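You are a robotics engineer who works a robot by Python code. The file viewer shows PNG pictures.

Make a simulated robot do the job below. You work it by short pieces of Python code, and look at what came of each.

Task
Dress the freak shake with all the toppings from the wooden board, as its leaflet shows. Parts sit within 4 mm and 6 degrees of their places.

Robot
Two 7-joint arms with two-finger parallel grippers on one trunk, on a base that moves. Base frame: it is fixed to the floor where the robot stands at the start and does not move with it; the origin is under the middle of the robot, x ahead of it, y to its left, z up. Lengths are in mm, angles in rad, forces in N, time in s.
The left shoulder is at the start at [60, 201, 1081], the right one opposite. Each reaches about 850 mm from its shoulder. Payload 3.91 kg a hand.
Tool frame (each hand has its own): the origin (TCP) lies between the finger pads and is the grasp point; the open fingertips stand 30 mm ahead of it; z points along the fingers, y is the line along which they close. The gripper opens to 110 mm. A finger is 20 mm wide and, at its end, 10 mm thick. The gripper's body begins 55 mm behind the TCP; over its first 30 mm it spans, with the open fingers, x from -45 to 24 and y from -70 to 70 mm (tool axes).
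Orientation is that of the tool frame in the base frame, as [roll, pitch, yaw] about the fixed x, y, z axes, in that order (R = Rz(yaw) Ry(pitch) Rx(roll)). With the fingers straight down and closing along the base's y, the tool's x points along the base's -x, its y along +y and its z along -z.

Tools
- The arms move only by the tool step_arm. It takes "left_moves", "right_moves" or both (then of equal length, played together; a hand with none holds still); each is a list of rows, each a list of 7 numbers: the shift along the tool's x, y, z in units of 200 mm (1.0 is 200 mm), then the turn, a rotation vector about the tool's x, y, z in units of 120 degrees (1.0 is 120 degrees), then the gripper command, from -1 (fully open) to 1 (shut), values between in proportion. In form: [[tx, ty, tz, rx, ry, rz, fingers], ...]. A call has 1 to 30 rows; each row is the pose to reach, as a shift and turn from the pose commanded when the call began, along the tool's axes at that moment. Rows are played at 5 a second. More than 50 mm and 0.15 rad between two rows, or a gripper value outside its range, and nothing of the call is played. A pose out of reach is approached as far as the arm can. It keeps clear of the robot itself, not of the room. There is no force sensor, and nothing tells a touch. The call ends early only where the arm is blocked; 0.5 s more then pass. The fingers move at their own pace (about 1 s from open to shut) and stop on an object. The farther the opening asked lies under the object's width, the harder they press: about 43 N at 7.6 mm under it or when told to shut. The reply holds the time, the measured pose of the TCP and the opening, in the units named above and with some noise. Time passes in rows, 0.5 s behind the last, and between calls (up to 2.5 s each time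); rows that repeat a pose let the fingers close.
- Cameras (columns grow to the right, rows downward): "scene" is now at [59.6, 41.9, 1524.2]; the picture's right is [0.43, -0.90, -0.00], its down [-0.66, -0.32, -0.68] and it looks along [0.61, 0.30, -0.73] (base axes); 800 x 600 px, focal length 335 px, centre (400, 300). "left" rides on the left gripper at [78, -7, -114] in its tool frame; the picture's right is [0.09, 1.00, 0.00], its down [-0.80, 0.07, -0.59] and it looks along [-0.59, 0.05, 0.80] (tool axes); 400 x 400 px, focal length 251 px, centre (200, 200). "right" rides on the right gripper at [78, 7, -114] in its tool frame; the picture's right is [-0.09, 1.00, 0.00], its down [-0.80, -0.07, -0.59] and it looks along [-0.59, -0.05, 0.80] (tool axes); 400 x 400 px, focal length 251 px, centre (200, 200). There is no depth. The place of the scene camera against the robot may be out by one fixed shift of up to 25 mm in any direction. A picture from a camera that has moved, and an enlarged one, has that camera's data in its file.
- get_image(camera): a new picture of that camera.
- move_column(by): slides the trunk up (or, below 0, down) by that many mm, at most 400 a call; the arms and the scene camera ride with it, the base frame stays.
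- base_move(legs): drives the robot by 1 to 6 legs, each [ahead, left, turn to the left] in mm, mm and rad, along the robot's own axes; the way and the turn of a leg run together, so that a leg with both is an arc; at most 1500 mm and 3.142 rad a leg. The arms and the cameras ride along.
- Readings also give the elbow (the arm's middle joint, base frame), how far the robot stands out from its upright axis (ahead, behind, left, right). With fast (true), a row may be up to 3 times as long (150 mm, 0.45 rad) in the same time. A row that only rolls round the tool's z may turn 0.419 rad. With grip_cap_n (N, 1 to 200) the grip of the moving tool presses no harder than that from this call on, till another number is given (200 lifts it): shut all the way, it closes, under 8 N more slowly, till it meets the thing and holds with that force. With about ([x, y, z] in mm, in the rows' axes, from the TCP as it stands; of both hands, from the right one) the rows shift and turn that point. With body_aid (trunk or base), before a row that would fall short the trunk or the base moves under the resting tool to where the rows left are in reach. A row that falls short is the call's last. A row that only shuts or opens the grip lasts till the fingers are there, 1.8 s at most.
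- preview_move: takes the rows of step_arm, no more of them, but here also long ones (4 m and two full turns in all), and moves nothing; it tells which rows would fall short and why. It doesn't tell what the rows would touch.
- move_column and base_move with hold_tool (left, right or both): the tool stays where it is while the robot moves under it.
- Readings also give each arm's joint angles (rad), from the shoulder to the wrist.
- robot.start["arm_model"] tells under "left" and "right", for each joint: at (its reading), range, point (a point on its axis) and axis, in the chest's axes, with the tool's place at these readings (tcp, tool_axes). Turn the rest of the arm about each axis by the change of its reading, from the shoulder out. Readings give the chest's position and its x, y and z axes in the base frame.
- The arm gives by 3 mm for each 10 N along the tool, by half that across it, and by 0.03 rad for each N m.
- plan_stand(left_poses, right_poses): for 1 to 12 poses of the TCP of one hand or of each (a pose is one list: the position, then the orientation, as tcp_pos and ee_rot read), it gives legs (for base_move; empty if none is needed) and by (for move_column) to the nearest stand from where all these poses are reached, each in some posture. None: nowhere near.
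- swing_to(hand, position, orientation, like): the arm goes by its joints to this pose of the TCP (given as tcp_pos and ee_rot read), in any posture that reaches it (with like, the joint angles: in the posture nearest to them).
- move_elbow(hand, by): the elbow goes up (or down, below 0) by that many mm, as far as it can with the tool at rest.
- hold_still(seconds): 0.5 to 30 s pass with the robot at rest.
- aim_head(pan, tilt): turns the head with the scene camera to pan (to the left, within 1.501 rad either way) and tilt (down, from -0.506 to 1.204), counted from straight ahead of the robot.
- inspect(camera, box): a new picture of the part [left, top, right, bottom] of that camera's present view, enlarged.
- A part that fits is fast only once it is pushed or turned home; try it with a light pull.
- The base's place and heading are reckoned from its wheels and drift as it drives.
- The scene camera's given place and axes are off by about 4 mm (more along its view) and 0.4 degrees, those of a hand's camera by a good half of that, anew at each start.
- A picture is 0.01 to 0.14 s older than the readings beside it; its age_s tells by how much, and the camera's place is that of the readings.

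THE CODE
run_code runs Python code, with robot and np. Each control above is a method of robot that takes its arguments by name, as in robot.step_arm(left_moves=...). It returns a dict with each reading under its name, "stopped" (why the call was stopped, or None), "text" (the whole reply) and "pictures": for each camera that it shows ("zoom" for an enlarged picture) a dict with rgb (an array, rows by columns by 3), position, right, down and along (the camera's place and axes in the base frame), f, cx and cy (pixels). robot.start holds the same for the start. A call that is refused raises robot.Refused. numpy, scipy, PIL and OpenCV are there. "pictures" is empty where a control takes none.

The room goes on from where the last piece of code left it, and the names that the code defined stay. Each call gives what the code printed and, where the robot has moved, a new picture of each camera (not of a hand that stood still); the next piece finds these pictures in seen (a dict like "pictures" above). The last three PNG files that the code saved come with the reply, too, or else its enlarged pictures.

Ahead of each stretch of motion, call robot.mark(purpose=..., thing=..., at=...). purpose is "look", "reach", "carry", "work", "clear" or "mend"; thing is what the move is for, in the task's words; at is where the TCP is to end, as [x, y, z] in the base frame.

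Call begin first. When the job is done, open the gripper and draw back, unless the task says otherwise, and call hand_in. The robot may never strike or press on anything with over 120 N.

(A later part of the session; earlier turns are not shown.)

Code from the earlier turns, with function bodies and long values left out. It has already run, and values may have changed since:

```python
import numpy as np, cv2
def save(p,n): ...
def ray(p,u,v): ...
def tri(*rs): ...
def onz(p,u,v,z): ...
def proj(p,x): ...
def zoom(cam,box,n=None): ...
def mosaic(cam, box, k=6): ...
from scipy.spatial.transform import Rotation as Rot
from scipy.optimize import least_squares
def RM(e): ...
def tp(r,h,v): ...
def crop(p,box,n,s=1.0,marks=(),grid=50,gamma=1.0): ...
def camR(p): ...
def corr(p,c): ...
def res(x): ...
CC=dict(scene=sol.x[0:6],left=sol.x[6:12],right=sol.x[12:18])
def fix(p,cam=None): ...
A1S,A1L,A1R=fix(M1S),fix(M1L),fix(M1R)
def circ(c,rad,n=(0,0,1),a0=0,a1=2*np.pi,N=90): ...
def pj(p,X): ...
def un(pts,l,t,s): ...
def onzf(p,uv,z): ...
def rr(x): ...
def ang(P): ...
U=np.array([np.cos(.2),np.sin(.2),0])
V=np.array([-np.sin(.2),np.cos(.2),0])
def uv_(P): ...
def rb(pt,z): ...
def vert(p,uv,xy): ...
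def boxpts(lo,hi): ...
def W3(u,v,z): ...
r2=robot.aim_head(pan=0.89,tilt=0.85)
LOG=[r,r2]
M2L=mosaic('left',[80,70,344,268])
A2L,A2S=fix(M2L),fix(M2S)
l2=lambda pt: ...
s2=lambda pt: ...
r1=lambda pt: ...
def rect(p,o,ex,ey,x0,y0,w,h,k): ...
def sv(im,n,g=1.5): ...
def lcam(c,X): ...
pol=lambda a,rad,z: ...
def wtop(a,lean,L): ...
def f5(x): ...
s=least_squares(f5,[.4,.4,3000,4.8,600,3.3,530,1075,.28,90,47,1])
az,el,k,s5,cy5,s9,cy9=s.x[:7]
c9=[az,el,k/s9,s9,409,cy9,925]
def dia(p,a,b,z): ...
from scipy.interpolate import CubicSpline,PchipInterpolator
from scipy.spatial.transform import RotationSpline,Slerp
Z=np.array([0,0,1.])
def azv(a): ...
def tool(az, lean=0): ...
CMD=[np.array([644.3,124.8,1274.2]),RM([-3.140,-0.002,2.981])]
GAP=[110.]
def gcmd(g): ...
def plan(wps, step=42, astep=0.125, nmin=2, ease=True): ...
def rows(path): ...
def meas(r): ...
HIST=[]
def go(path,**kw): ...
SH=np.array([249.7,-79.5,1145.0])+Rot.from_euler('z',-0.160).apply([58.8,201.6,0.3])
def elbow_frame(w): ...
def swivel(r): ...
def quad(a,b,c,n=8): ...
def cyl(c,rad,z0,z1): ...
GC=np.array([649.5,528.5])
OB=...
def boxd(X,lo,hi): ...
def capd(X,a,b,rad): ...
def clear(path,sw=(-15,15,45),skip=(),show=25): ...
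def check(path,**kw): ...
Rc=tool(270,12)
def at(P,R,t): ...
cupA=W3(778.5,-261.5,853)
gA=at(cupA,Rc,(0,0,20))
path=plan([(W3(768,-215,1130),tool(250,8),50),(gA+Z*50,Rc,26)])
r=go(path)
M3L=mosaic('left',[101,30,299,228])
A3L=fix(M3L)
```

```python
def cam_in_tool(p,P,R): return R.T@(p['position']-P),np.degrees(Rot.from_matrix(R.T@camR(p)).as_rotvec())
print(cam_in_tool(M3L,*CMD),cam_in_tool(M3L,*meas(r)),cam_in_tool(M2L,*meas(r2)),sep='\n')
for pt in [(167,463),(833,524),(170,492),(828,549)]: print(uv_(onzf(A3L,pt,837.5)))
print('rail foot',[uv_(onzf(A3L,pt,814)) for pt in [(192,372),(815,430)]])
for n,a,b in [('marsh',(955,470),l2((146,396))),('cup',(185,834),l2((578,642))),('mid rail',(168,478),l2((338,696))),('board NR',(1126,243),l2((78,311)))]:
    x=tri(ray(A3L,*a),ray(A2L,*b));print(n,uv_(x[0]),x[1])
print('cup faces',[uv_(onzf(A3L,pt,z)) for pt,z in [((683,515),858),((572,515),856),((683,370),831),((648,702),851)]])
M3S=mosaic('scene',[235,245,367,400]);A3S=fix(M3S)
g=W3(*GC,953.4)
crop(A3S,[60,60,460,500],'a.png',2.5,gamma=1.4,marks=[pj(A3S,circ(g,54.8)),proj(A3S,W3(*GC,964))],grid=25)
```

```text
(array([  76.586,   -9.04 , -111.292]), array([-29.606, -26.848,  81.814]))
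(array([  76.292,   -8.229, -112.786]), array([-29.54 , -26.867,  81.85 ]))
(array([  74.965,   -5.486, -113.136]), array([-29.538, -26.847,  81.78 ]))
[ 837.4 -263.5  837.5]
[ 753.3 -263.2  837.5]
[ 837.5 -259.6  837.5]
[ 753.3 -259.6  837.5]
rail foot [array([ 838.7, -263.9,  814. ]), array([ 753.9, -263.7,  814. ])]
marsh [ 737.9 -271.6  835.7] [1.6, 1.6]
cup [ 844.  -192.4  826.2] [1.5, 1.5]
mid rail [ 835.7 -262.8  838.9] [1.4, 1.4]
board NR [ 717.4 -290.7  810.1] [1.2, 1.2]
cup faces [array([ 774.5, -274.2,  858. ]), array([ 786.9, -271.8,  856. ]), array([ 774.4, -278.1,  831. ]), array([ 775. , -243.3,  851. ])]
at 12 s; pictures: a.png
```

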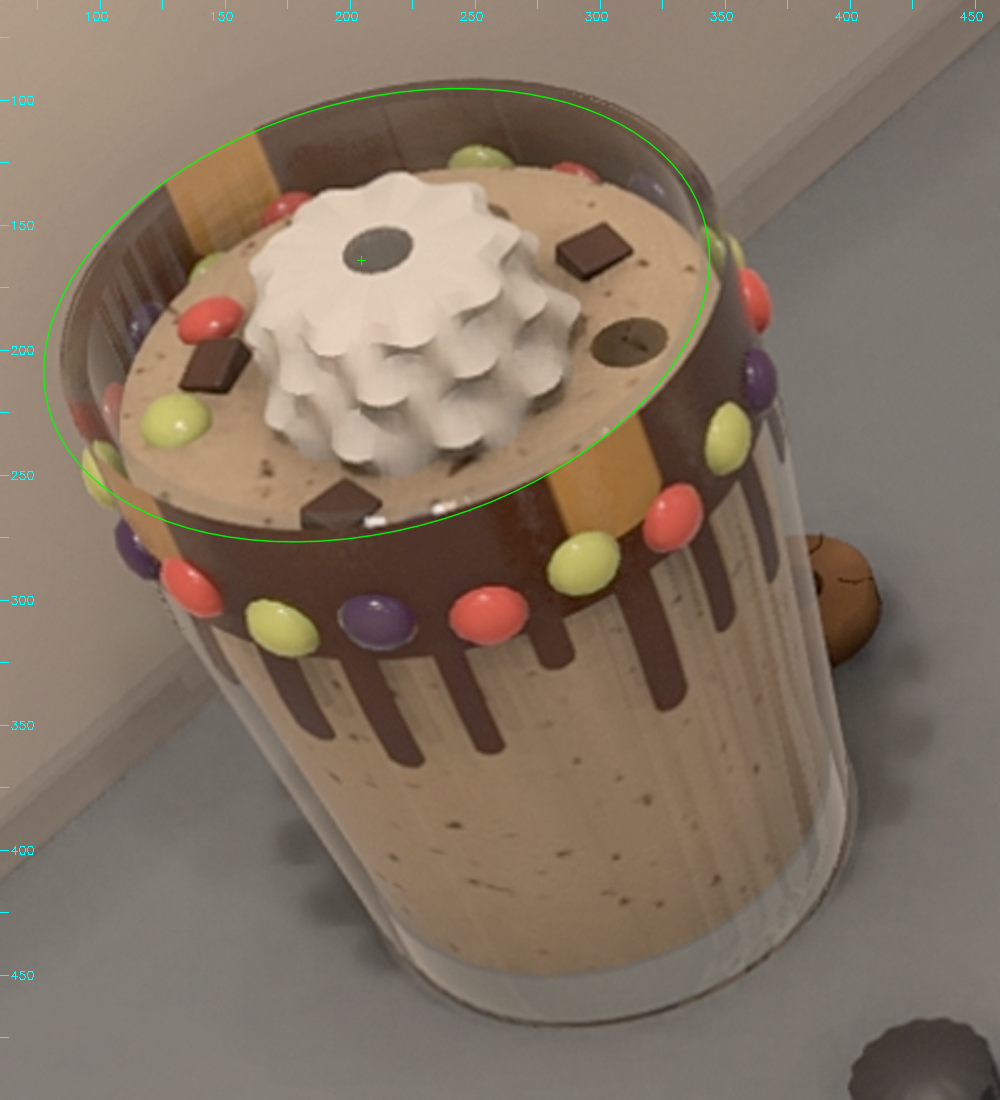

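```python
MRAW=np.array([75.9,-6.1,-113.6]);RRAW=Rot.from_rotvec(np.radians([-29.55,-26.855,81.81])).as_matrix()
MT=np.array([75.3,-7.4,-112.6]);RT=RRAW@Rot.from_rotvec(CC['left'][3:]).as_matrix()
def setcam(p,P,R):
    q=dict(p);q['position']=P+R@MT;q['right'],q['down'],q['along']=(R@RT).T;q['tool']=(P,R);return q
def hand(p,r):
    Rp=camR(p)@RRAW.T;Pp=p['position']-Rp@MRAW;Pm,Rm=meas(r)
    return setcam(p,(Pp+Pm)/2,Rot.from_matrix([Rp,Rm]).mean().as_matrix())
def intool(p): return setcam(p,np.zeros(3),np.eye(3))
B3=hand(M3L,r);B2=hand(M2L,r2)
print('tool vs cmd',uv_(B3['tool'][0]-CMD[0]))
T3=intool(M3L);print('tips',proj(T3,(9.6,-12.8-1.2,29.7)),proj(T3,(9.6,12.8+1.2,29.7)),'seen (477,714),(750,735)')
for n,a,b in [('marsh',(955,470),l2((146,396))),('cup',(185,834),l2((578,642))),('mid rail',(168,478),l2((338,696)))]:
    x=tri(ray(B3,*a),ray(B2,*b));print(n,uv_(x[0]),x[1])
for pt in [(167,463),(833,524),(170,492),(828,549)]: print(uv_(onzf(B3,pt,837.5)))
print('rail foot',[uv_(onzf(B3,pt,814)) for pt in [(192,372),(815,430)]])
print('cup faces',[uv_(onzf(B3,pt,z)) for pt,z in [((683,515),858),((572,515),856)]])
def cupmodel(c,n,r1=20,r2=18,t=12): n=np.array(n);return [circ(c+n*t/2,r1,n),circ(c-n*t/2,r2,n)]
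mk=[pj(B3,e) for u in(779.8,841.5) for e in cupmodel(W3(u,-261.5,841),-U)]
crop(B3,[0,280,850,750],'a.png',1.7,gamma=1.3,marks=mk)
print('cream',uv_(onzf(A3S,un((377.5,250),60,60,2.5),964)),'hole',uv_(onzf(A3S,un((629.5,342),60,60,2.5),935.7)))
```

```text
tool vs cmd [ 1.8 -0.  -1.9]
tips [470.769 708.926] [746.356 731.114] seen (477,714),(750,735)
marsh [ 736.7 -271.4  835.6] [0.8, 0.8]
cup [ 842.9 -191.8  825.8] [0.9, 0.9]
mid rail [ 834.6 -262.3  838.4] [0.8, 0.8]
[ 835.5 -263.5  837.5]
[ 751.5 -263.3  837.5]
[ 835.6 -259.6  837.5]
[ 751.4 -259.7  837.5]
rail foot [array([ 836.9, -263.9,  814. ]), array([ 752. , -263.8,  814. ])]
cup faces [array([ 772.7, -274.2,  858. ]), array([ 785.1, -271.9,  856. ])]
cream [652.7 528.1 964. ] hole [675.4 502.1 935.7]
at 12 s; pictures: a.png
```

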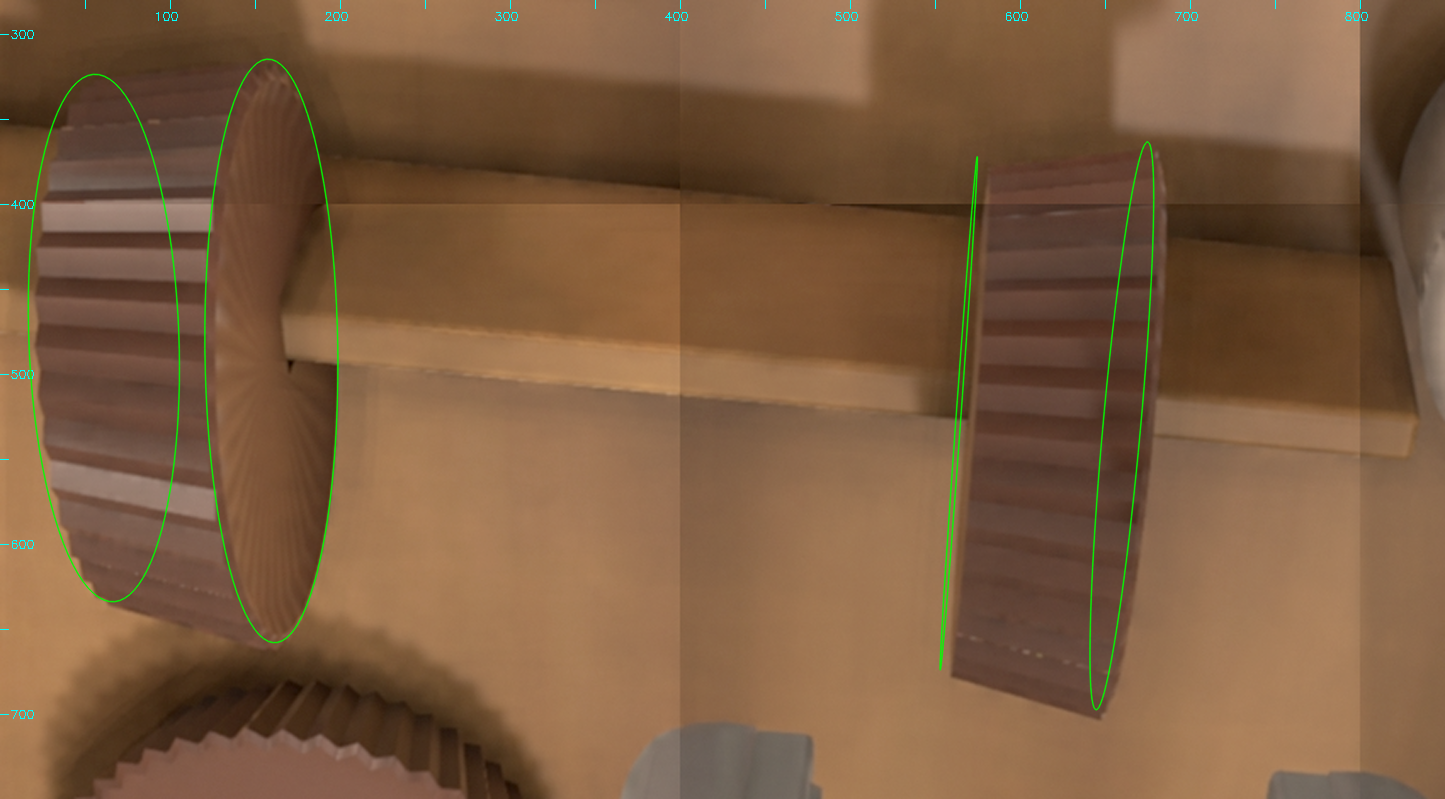

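```python
def rel(B,P,R=None):
    # command that brings the tool (as placed by picture B) to P
    return CMD[0]+(np.array(P)-B['tool'][0])
gA=rel(B3,at(W3(779.4,-261.2,853.5),Rc,(0,0,20)))
path=plan([(gA,Rc,26)],step=25)
r=go(path+[(gA,Rc,26)][:0])
r=go([(gA,Rc,0)],grip_cap_n=15)
M4L=mosaic('left',[134,70,266,268]);B4=hand(M4L,r)
mk=[pj(B4,e) for e in cupmodel(W3(779,-261.2,841.5),-U)]+[pj(B4,[W3(751.5,v,837.5),W3(830,v,837.5)]) for v in(-263.4,-259.6)]
crop(B4,[0,0,800,1000],'a.png',1.3,gamma=1.3,marks=mk)
```

```text
t 14.5 at [ 777.8 -264.5  873.5] off [ 0.1  0.8 -1.5] rot [-0.02 -0.03  0.07] gap 25.6 elbow [ 608.  -139.4 1279.5] swivel 7 q [-0.387, 1.274, -0.232, 1.129, -0.325, 1.012, 2.445] chest z 1143.8
t 16.3 at [ 776.7 -263.8  873.6] off [-1.   1.6 -1.4] rot [-0.09 -0.2   0.01] gap 11.4 elbow [ 605.3 -138.3 1280.1] swivel 7 q [-0.389, 1.274, -0.232, 1.127, -0.323, 1.016, 2.445] chest z 1143.8
at 16 s; pictures: scene, left, a.png
```

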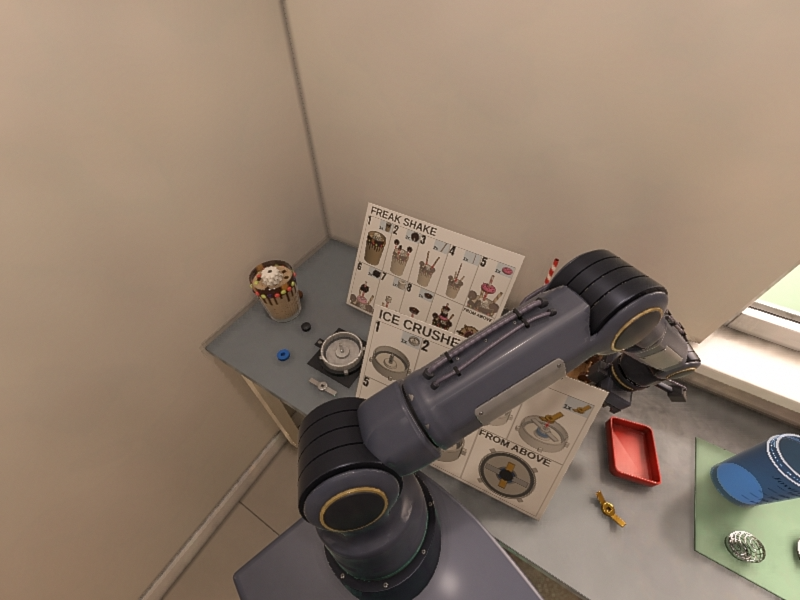

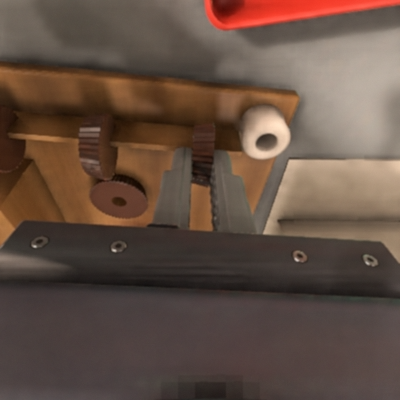

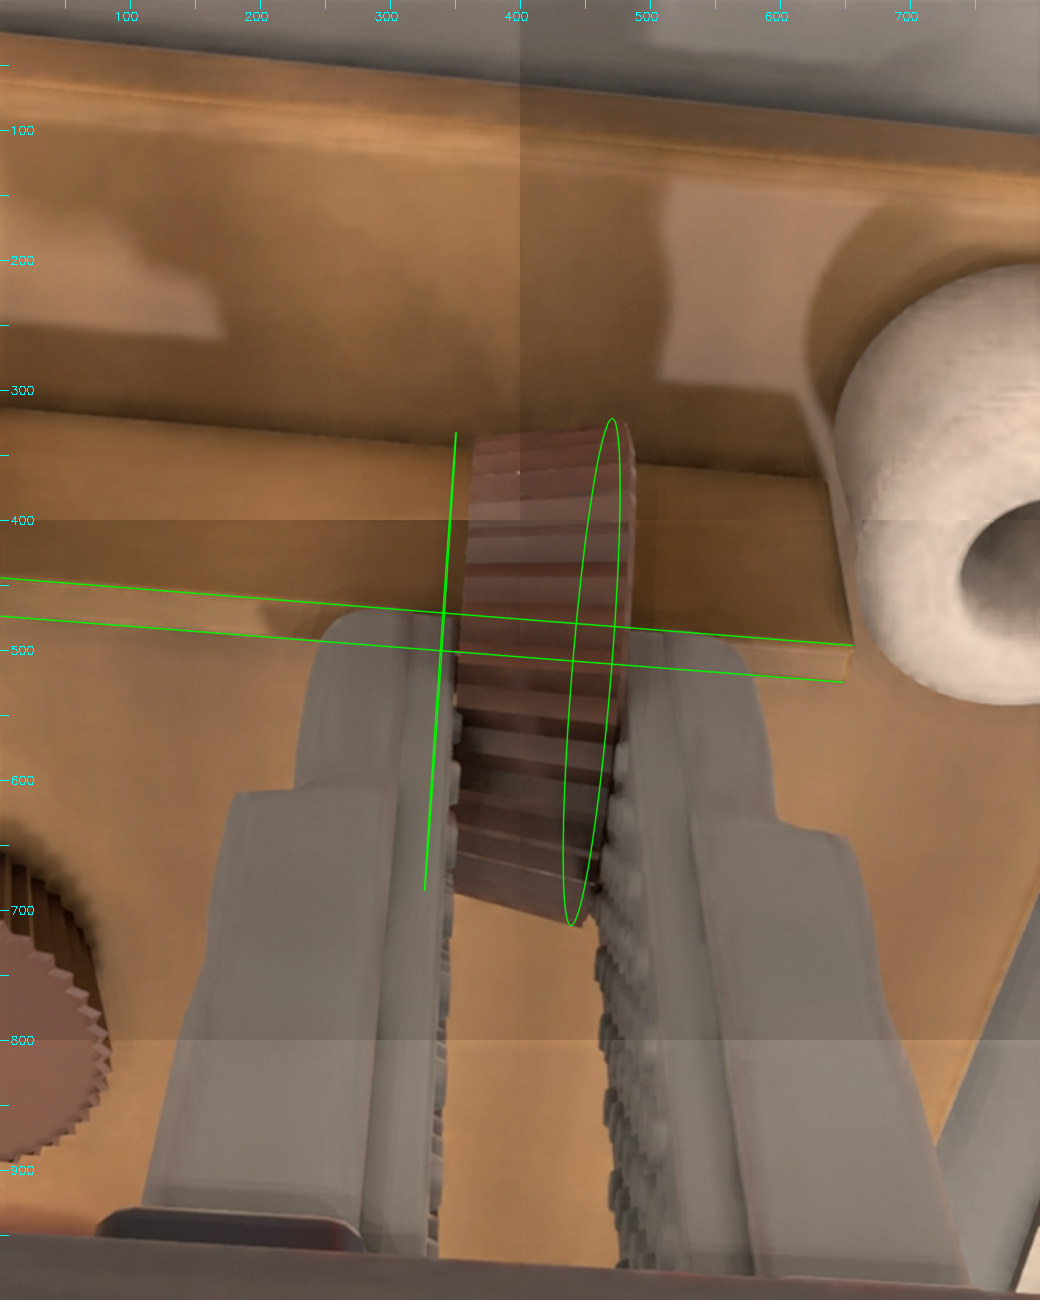

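```python
def tl(B,X): P,R=B['tool'];return R.T@(np.array(X)-P)
T4=intool(M4L)
def onplane(p,uv,P0,n): o,d=ray(p,*uv);return o+d*((np.array(P0)-o)@n)/(d@n)
print('faces in tool',[onplane(T4,un(pt,0,0,1.3),(0,0,z),Z).round(2) for pt,z in[((458,680),15),((626,690),14)]])
slot=tl(B4,W3(777.7,-261.45,837.5));slot[1]=0;print('slot top in tool',slot)
GC=np.array([652.7,528.1]);OB['glass']=np.vstack([cyl(GC,55,940,953.5),cyl(GC,22,950,964)])
def rimpt(a,z=953.4,rad=53.4): return W3(*GC,z)+rad*azv(a)
Rp=tool(260.7,12);tgt=at(rimpt(80.7),Rp,slot)+Z*1.5
g0=CMD[0].copy()
path=plan([(g0+Z*40,Rc,0),(W3(775,-215,1075),Rc,0),(W3(755,-60,1150),Rc,0),(W3(700,350,1125),Rp,0),(tgt+Z*65-V*15,Rp,0),(tgt+Z*27,Rp,0)])
check(path+[(tgt,Rp,0)],show=30)
```

```text
faces in tool [array([11.41, -5.59, 15.  ]), array([12.17,  6.3 , 14.  ])]
slot top in tool [ 5.163  0.    35.766]
rows 29 wrist reach 584 {'wallL/body': (25.9, 27), 'marsh/finger': (18.2, 0), 'glass/finger': (7.0, 28)}
every row is in reach
at 16 s; pictures: scene
```

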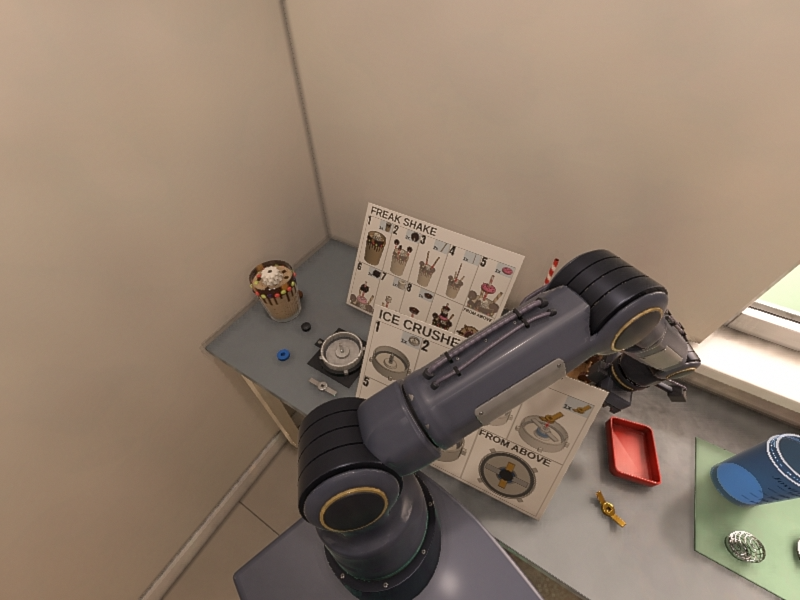

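```python
MT=np.array([75.3,-7.8,-112.6])
robot.mark(purpose='carry',thing='first slotted chocolate cup to the rim of the glass',at=list(tgt.round(0)))
r=go(path)
M5L=mosaic('left',[70,2,334,200]);B5=hand(M5L,r);print('tool vs cmd',uv_(B5['tool'][0]-CMD[0]))
def glassmarks(B,G=None,z=953.4):
    G=GC if G is None else G
    return [pj(B,circ(W3(*G,z),rad)) for rad in(54.8,52)]+[pj(B,circ(W3(*G,z+10.5),5.75))]+[proj(B,W3(*G,z-17.7)+34.4*azv(a)) for a in(30.8,-49.2)]
crop(B5,[0,0,1600,1200],'a.png',0.9,gamma=1.3,marks=glassmarks(B5))
```

```text
t 22.9 at [ 661.7  581.7 1019.2] off [0.7 3.3 1.2] rot [ 0.25 -0.09 -0.06] gap 11.4 elbow [ 537.7  264.5 1320.1] swivel -17 q [1.119, 0.707, -0.553, 0.909, 0.291, 1.045, 0.244] chest z 1144.5
tool vs cmd [1.5 2.3 1.6]
at 23 s; pictures: scene, left, a.png
```

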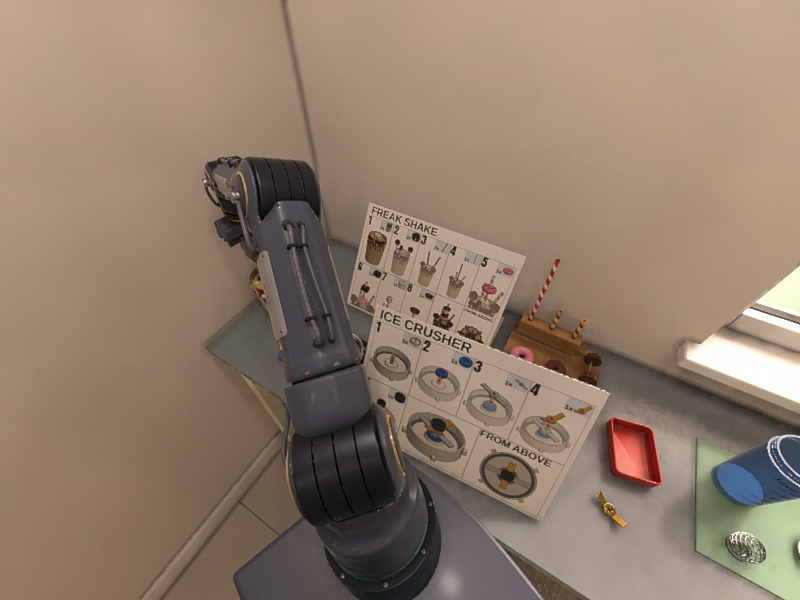

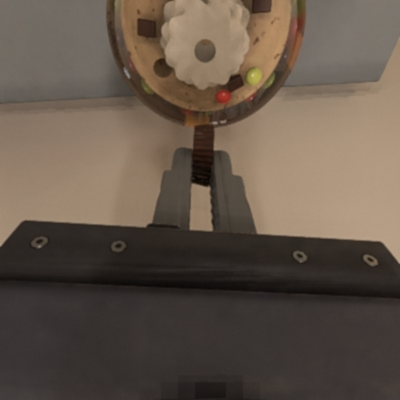

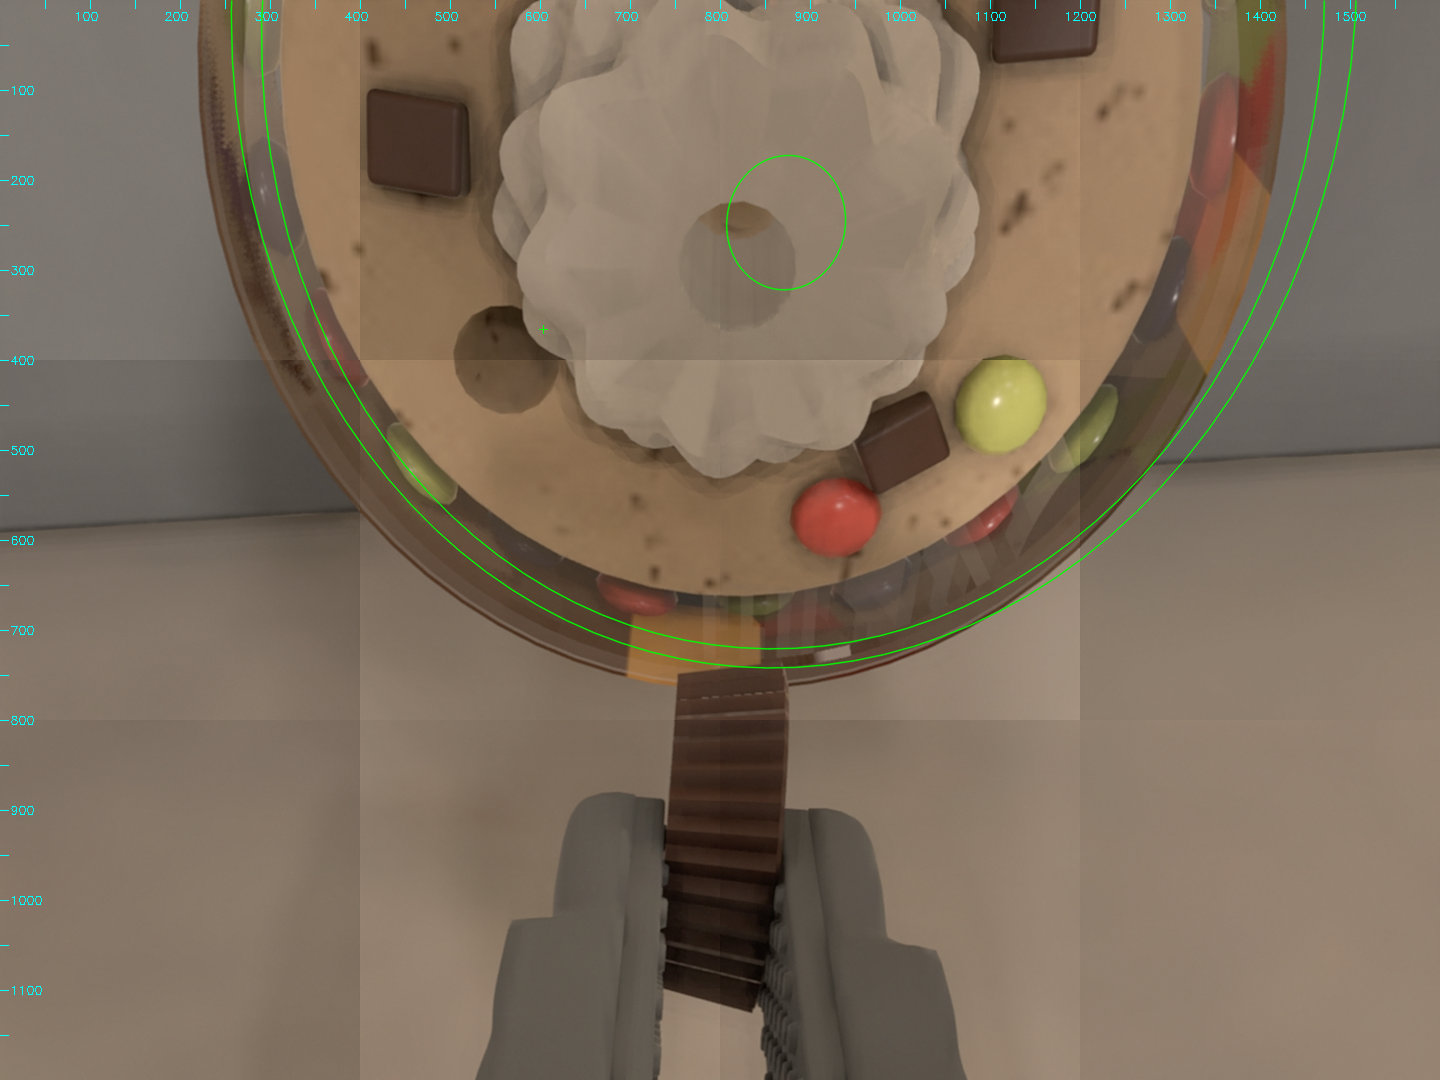

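```python
from scipy.ndimage import map_coordinates,gaussian_filter
def edges(B,X,nrm,half=8,sig=1.2):
    # strongest colour edge near each projected point X, along its image normal
    im=gaussian_filter(np.log(B['rgb'].astype(float)+8),(sig,sig,0));out=[]
    H,W=im.shape[:2];ts=np.arange(-half,half+.01,.25)
    for x,n in zip(X,nrm):
        q=x+ts[:,None]*n
        if q.min()<2 or q[:,0].max()>W-3 or q[:,1].max()>H-3: out.append((np.nan,np.nan,0));continue
        pr=np.array([map_coordinates(im[...,c],[q[:,1]-.5,q[:,0]-.5],order=1) for c in range(3)]).T
        gr=np.linalg.norm(pr[4:]-pr[:-4],axis=1);i=gr.argmax();out.append((*q[i+2],gr[i]))
    return np.array(out)
rim5=un([(198,60),(205,180),(238,320),(290,428),(360,515),(450,595),(540,648),(627,678),(800,684),(900,660),(1000,612),(1100,528),(1207,373),(1250,280),(1272,194),(1287,60)],0,0,.9)
def fitrim(B,pts,R=54.85,x0=None):
    f=lambda x:[np.linalg.norm(onzf(B,uv,x[2])[:2]-x[:2])-R for uv in pts]
    s=least_squares(f,W3(*GC,953) if x0 is None else x0);return s.x,s.fun
g,e=fitrim(B5,rim5);print(uv_(g),e.round(2))
def gang(P,g): d=P-g;return round(float(np.degrees(np.arctan2(d@V,d@U))),1),round(float(np.linalg.norm(d[:2])),1)
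for pt in [(627,678),(1272,194),(1207,373)]: print(gang(onzf(B5,un(pt,0,0,.9),g[2]),g))
print('cream',uv_(onzf(B5,un((737.5,265),0,0,.9),g[2]+10.5)),dia(B5,un((679,265),0,0,.9),un((796,265),0,0,.9),g[2]+10.5))
print('hole',gang(onzf(B5,un((506,359),0,0,.9),g[2]-17.7),g))
for pt,P in[((835,517),(510.6,687.1,938.1)),((1001,404),(493.5,670.5,937.3))]: print(gang(onzf(B5,un(pt,0,0,.9),g[2]+P[2]-953.4),g),gang(np.array(P),np.array([530.15,651.25,953.4])))
crop(B5,[150,0,900,850],'a.png',1.5,gamma=1.6,marks=[pj(B5,circ(g,54.85))]);crop(B5,[650,620,1000,830],'b.png',4,gamma=1.6)
print(uv_(B5['position']),uv_(M5L['position']),uv_(meas(r)[0]))
```

```text
[658.  531.7 952.6] [-0.51 -0.18  0.43  0.6   0.   -0.18 -0.09 -0.04 -0.31 -0.08  0.23  0.07 -0.21  0.2   0.05 -0.02]
(71.2, 54.8)
(179.5, 54.9)
(161.1, 54.6)
cream [657.6 531.5 963.1] 11.631576125491252
hole (30.3, 34.3)
(105.5, 40.5) (107.1, 40.8)
(140.3, 41.1) (140.8, 41.4)
[ 653.9  483.7 1114. ] [ 652.8  482.2 1115.2] [ 661.7  581.7 1019.2]
at 23 s; pictures: a.png, b.png
```

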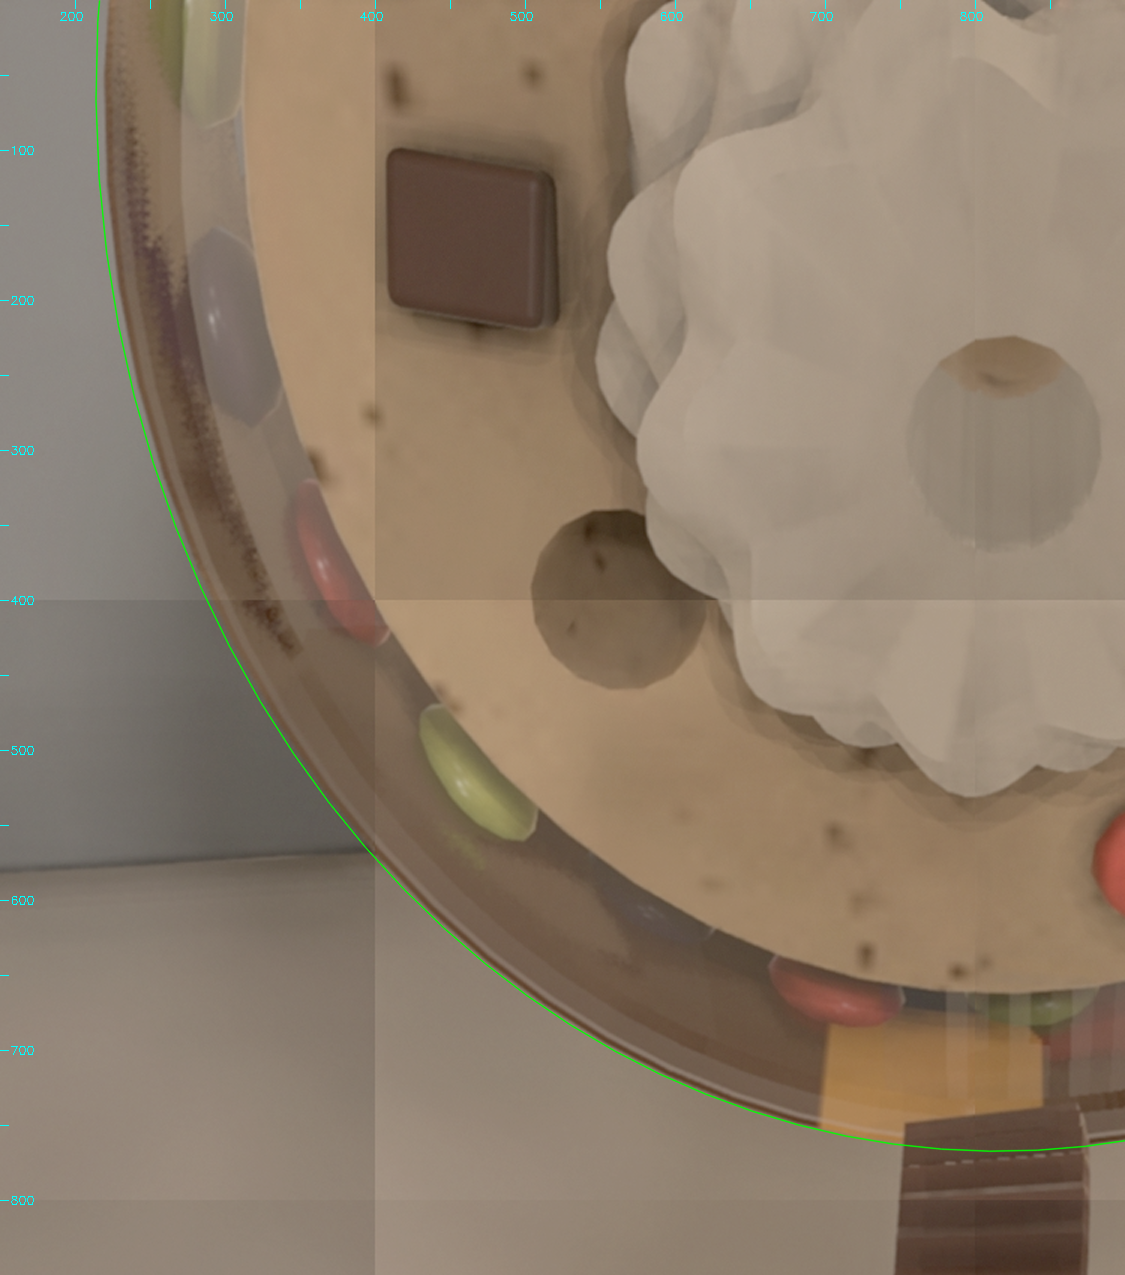

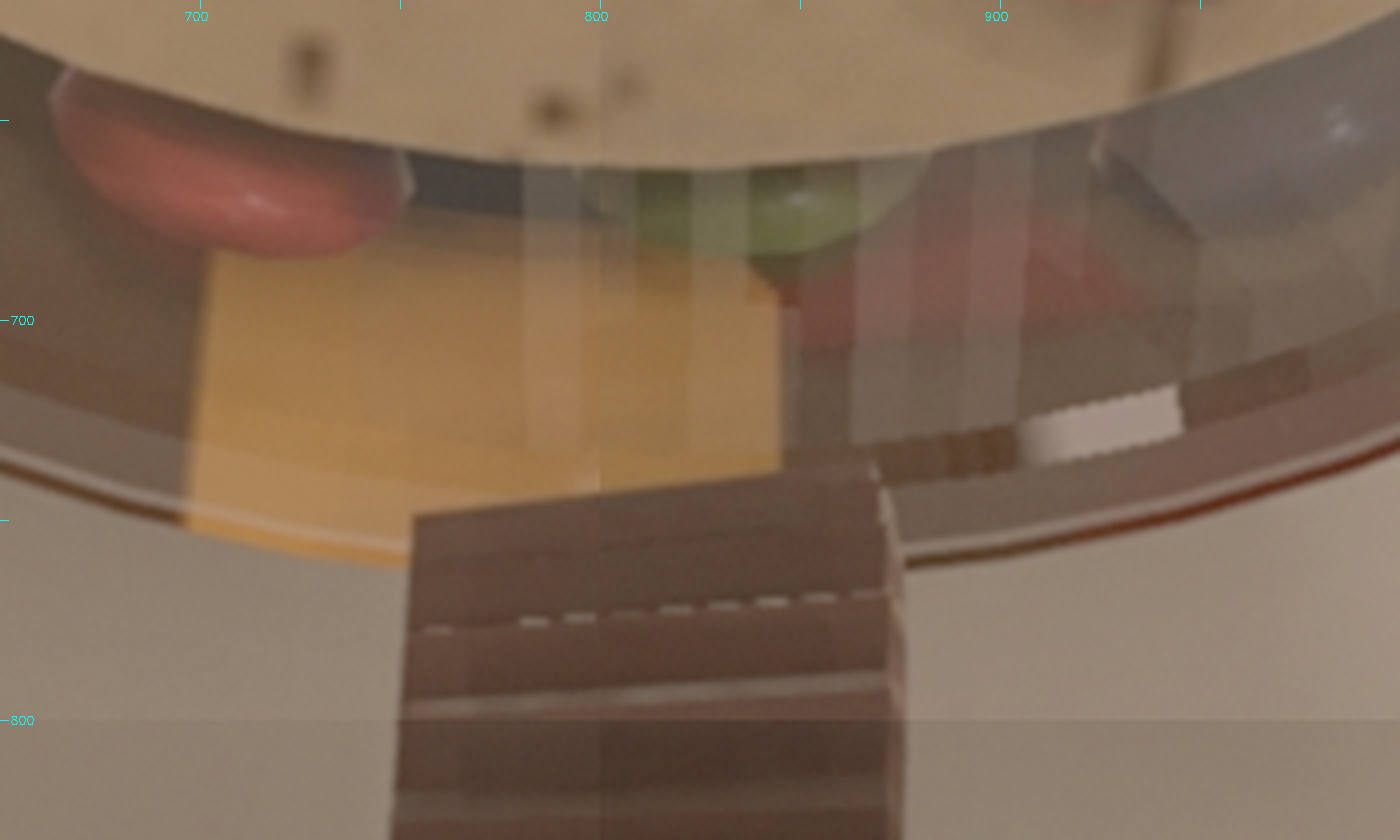

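```python
def autorim(B,g,arcs,half=9,R=54.85):
    for it in range(2):
        A=np.concatenate([np.arange(a,b,1.5) for a,b in arcs]);X=pj(B,[g+R*azv(a) for a in A]);X2=pj(B,[g+R*azv(a+.1) for a in A])
        t=X2-X;n=np.c_[t[:,1],-t[:,0]];n/=np.linalg.norm(n,axis=1)[:,None]
        c=proj(B,g);n*=np.sign(((X-c)*n).sum(1))[:,None]
        E=edges(B,X,n,half);E=E[np.isfinite(E[:,0])]
        f=lambda x:[np.linalg.norm(onzf(B,uv,x[2])[:2]-x[:2])-R for uv in E[:,:2]]
        s=least_squares(f,g,loss='cauchy',f_scale=.12);g=s.x;half=4
    print('rim',uv_(g),'n',len(E),'mad',np.median(abs(s.fun)).round(3));return g
g=autorim(B5,g,[(-25,70),(100,200)])
print('cream',uv_(onzf(B5,un((1005,443),150,0,1.5),g[2]+10.5)))
for pt in [un((185,525),650,620,4),un((1272,194),0,0,.9),un((1207,373),0,0,.9)]: print(gang(onzf(B5,pt,g[2]),g))
# has the cup moved in the fingers?
T5=intool(M5L)
print([onplane(T4,un(pt,0,0,1.3),(0,6,0),(0,1,0)).round(1) for pt in[]],[(ray(T,*pt)[1]).round(4) for T,pt in[(T4,un((626,424),0,0,1.3)),(T5,un((875,463),650,620,4)),(T4,un((582,927),0,0,1.3)),(T5,un((753,1012),0,0,.9))]])
print(np.degrees(Rot.from_matrix(CMD[1].T@B5['tool'][1]).as_rotvec()))
```

```text
rim [657.8 532.  951.9] n 128 mad 0.029
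cream [657.6 531.8 962.4]
(70.9, 54.8)
(179.6, 54.9)
(161.2, 54.7)
[] [array([-0.328,  0.085,  0.941]), array([-0.327,  0.084,  0.941]), array([-0.548,  0.084,  0.832]), array([-0.548,  0.085,  0.832])]
[ 0.282 -0.065 -0.028]
at 23 s; pictures: none, as the robot has not moved
```

```python
GL=g.copy();GC=uv_(g)[:2];OB['glass']=np.vstack([cyl(GC,55,940,952),cyl(GC,22,950,963)])
def cmd_for(B,P,R):
    # command that gives the actual tool pose (P,R), with the present error between command and picture B
    Pb,Rb=B['tool'];return CMD[0]+(np.array(P)-Pb),R@Rb.T@CMD[1]
Rp=tool(260.4,12)
p1,R1_=cmd_for(B5,at(GL+52.5*azv(80.4)+Z*19.5,Rp,slot),Rp)
r=go(plan([(p1,R1_,0)],step=6))
M6L=mosaic('left',[70,2,334,200]);B6=hand(M6L,r)
g6=autorim(B6,GL,[(-35,55),(110,200)],half=20)
P,R=B6['tool'];print('slot vs rim',gang(P+R@slot,g6),(P+R@slot-g6)[2].round(1))
crop(B6,[0,0,1600,1200],'a.png',0.7,gamma=1.3,marks=[pj(B6,circ(g6,54.85))])
```

```text
t 24.1 at [ 665.4  579.6 1007.8] off [0.8 0.5 2. ] rot [-0.17 -0.16  0.18] gap 11.4 elbow [ 544.1  266.2 1311.4] swivel -18 q [1.114, 0.733, -0.553, 0.902, 0.286, 1.031, 0.25] chest z 1144.5
rim [657.5 531.4 951.9] n 115 mad 0.034
slot vs rim (80.3, 51.1) 19.4
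at 24 s; pictures: scene, left, a.png
```

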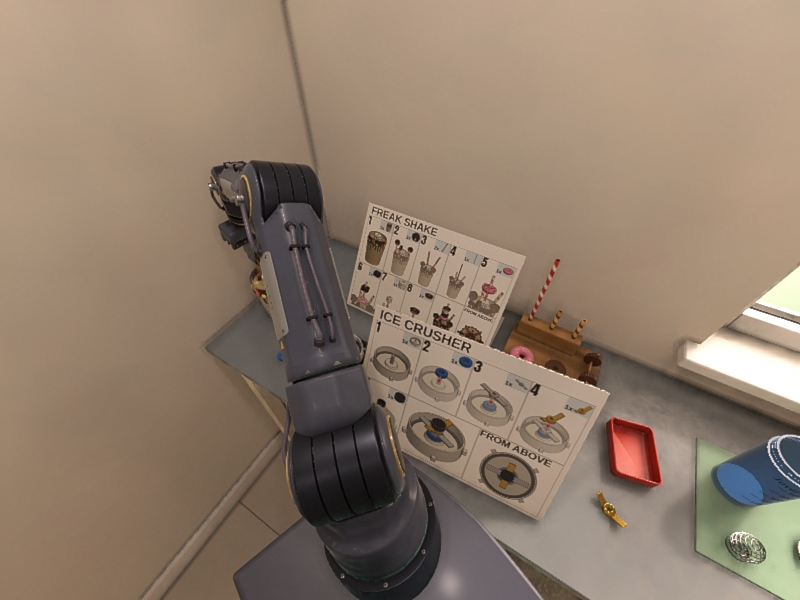

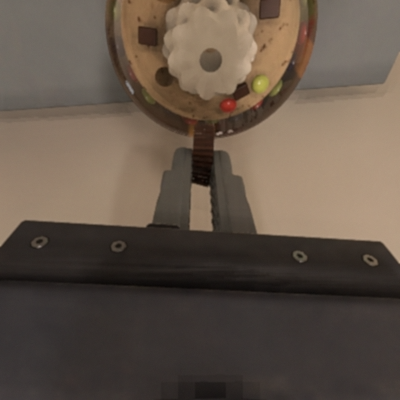

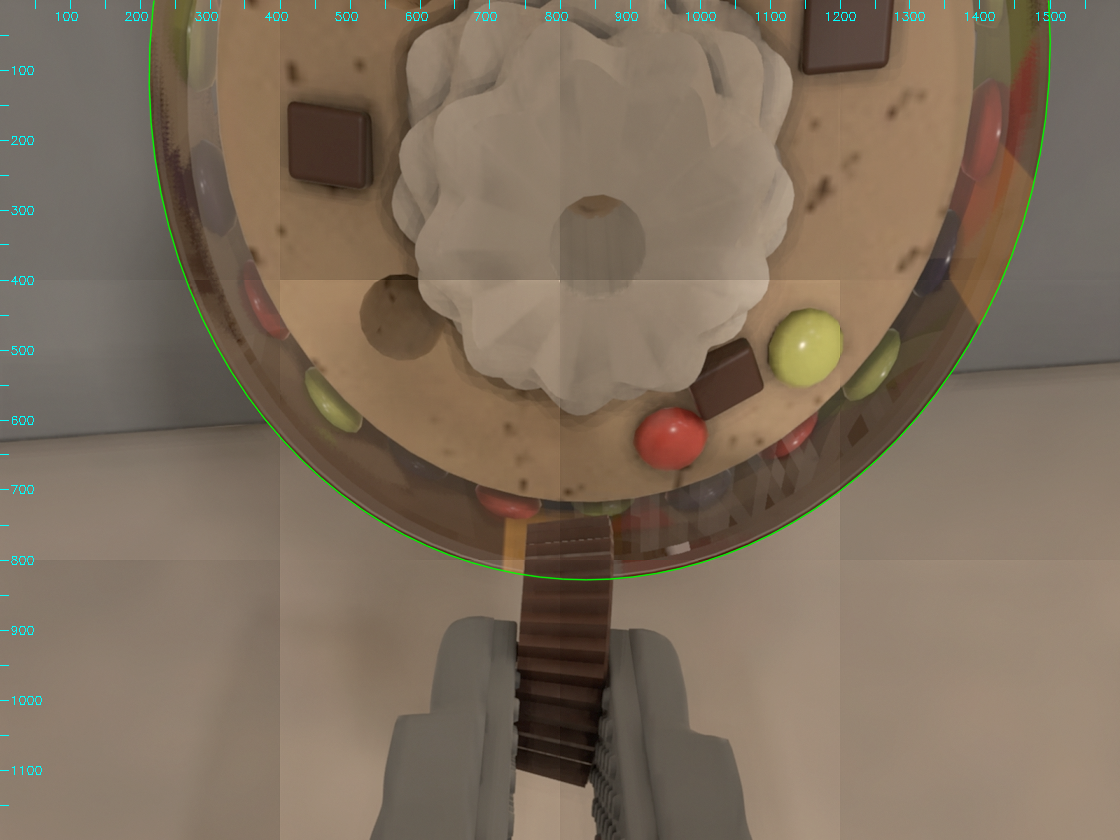

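```python
GL=g6
p1,_=cmd_for(B6,at(GL+52.5*azv(80.4)+Z*18,B6['tool'][1],slot),Rp);Rk=CMD[1].copy()
r=go([(p1,Rk,0),(p1-Z*2.5,Rk,0),(p1-Z*5,Rk,0)])
M7L=mosaic('left',[70,2,334,200]);B7=hand(M7L,r)
g7=autorim(B7,GL,[(-35,55),(110,200)],half=20)
P,R=B7['tool'];print('slot vs rim',gang(P+R@slot,g7),(P+R@slot-g7)[2].round(1))
crop(B7,[550,600,1100,1200],'a.png',1.7,gamma=1.5,marks=[(868.7,735.7),(836.7,1124.4)])
```

```text
t 25.0 at [ 665.7  581.5 1000.8] off [0.9 1.  1.4] rot [-0.08 -0.16  0.06] gap 11.4 elbow [ 545.9  269.1 1307.5] swivel -18 q [1.122, 0.749, -0.55, 0.892, 0.291, 1.028, 0.25] chest z 1144.5
rim [657.1 531.6 951.2] n 113 mad 0.028
slot vs rim (79.8, 53.3) 13.2
at 25 s; pictures: scene, left, a.png
```

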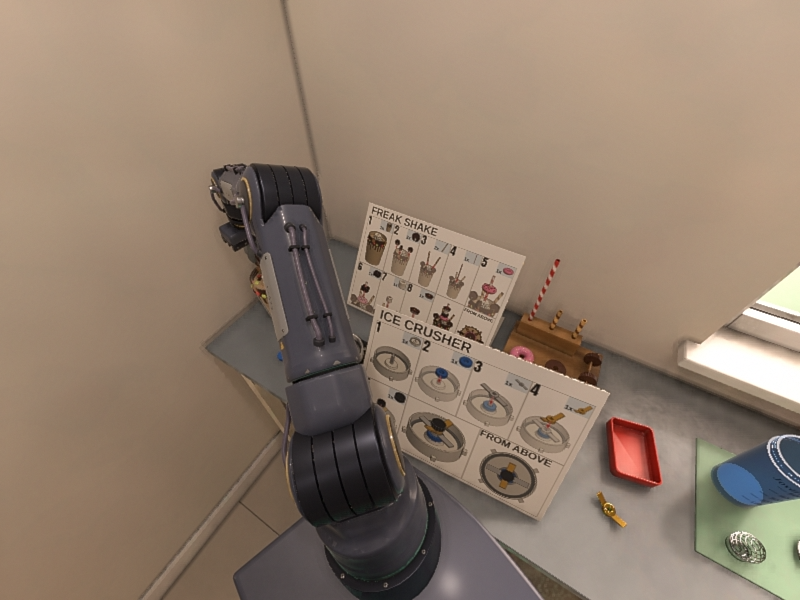

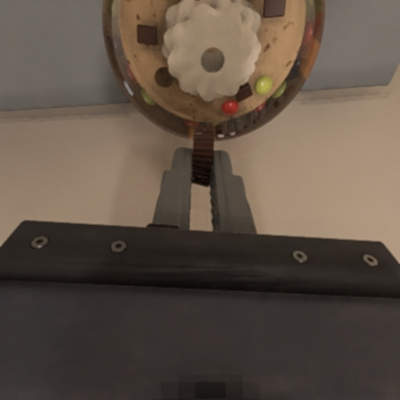

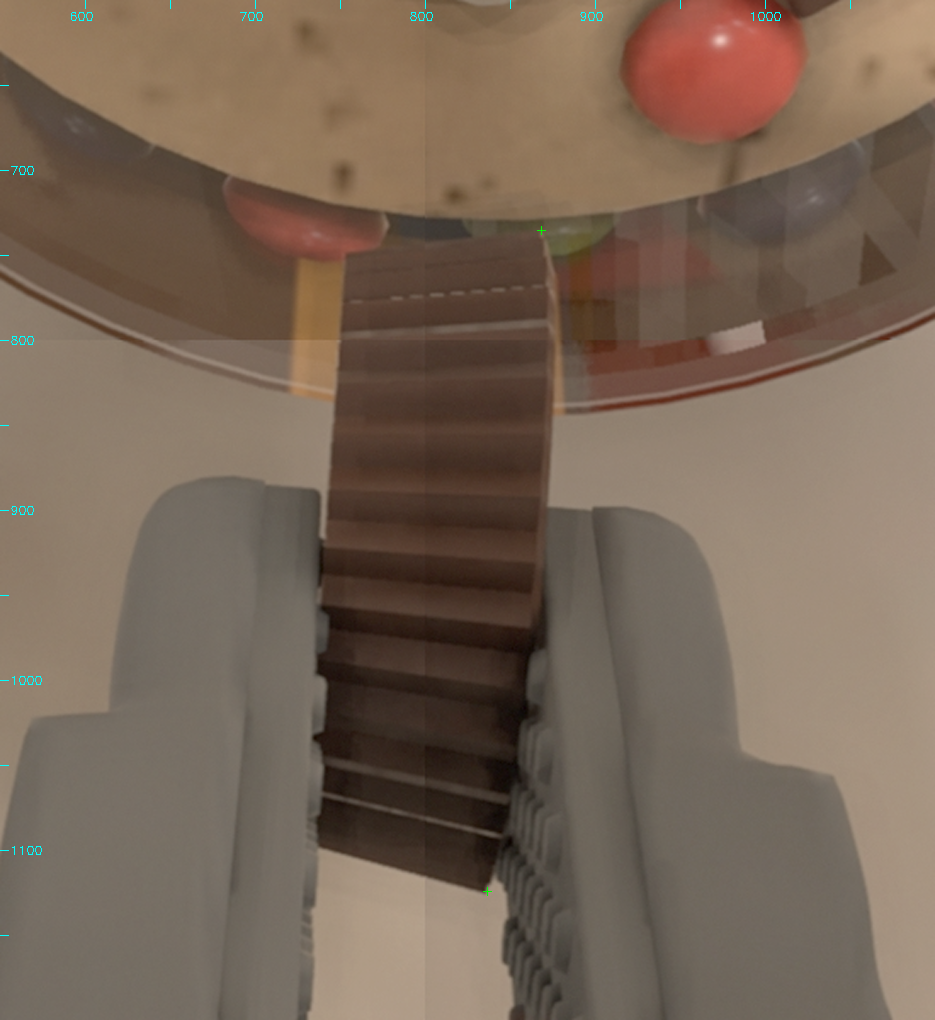

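```python
p0=CMD[0].copy();d=-0.5*azv(80.4)
r=go([(p0+d*k/4-Z*13.8*k/4,Rk,0) for k in(1,2,3,4)])
M8L=mosaic('left',[70,2,334,200]);B8=hand(M8L,r)
g8=autorim(B8,GL,[(-35,50),(115,200)],half=20)
P,R=B8['tool'];print('slot vs rim',gang(P+R@slot,g8),(P+R@slot-g8)[2].round(1))
crop(B8,[550,600,1100,1200],'a.png',1.7,gamma=1.5,marks=[(870.6,768.2),(836.7,1124.4)])
```

```text
t 26.2 at [664.3 581.9 987.4] off [-0.4  1.9  1.8] rot [-0.08 -0.16  0.06] gap 11.4 elbow [ 545.5  270.3 1300.8] swivel -18 q [1.126, 0.764, -0.545, 0.906, 0.297, 0.997, 0.248] chest z 1144.6
rim [657.3 531.8 951. ] n 110 mad 0.03
slot vs rim (80.5, 52.7) 0.2
at 26 s; pictures: scene, left, a.png
```

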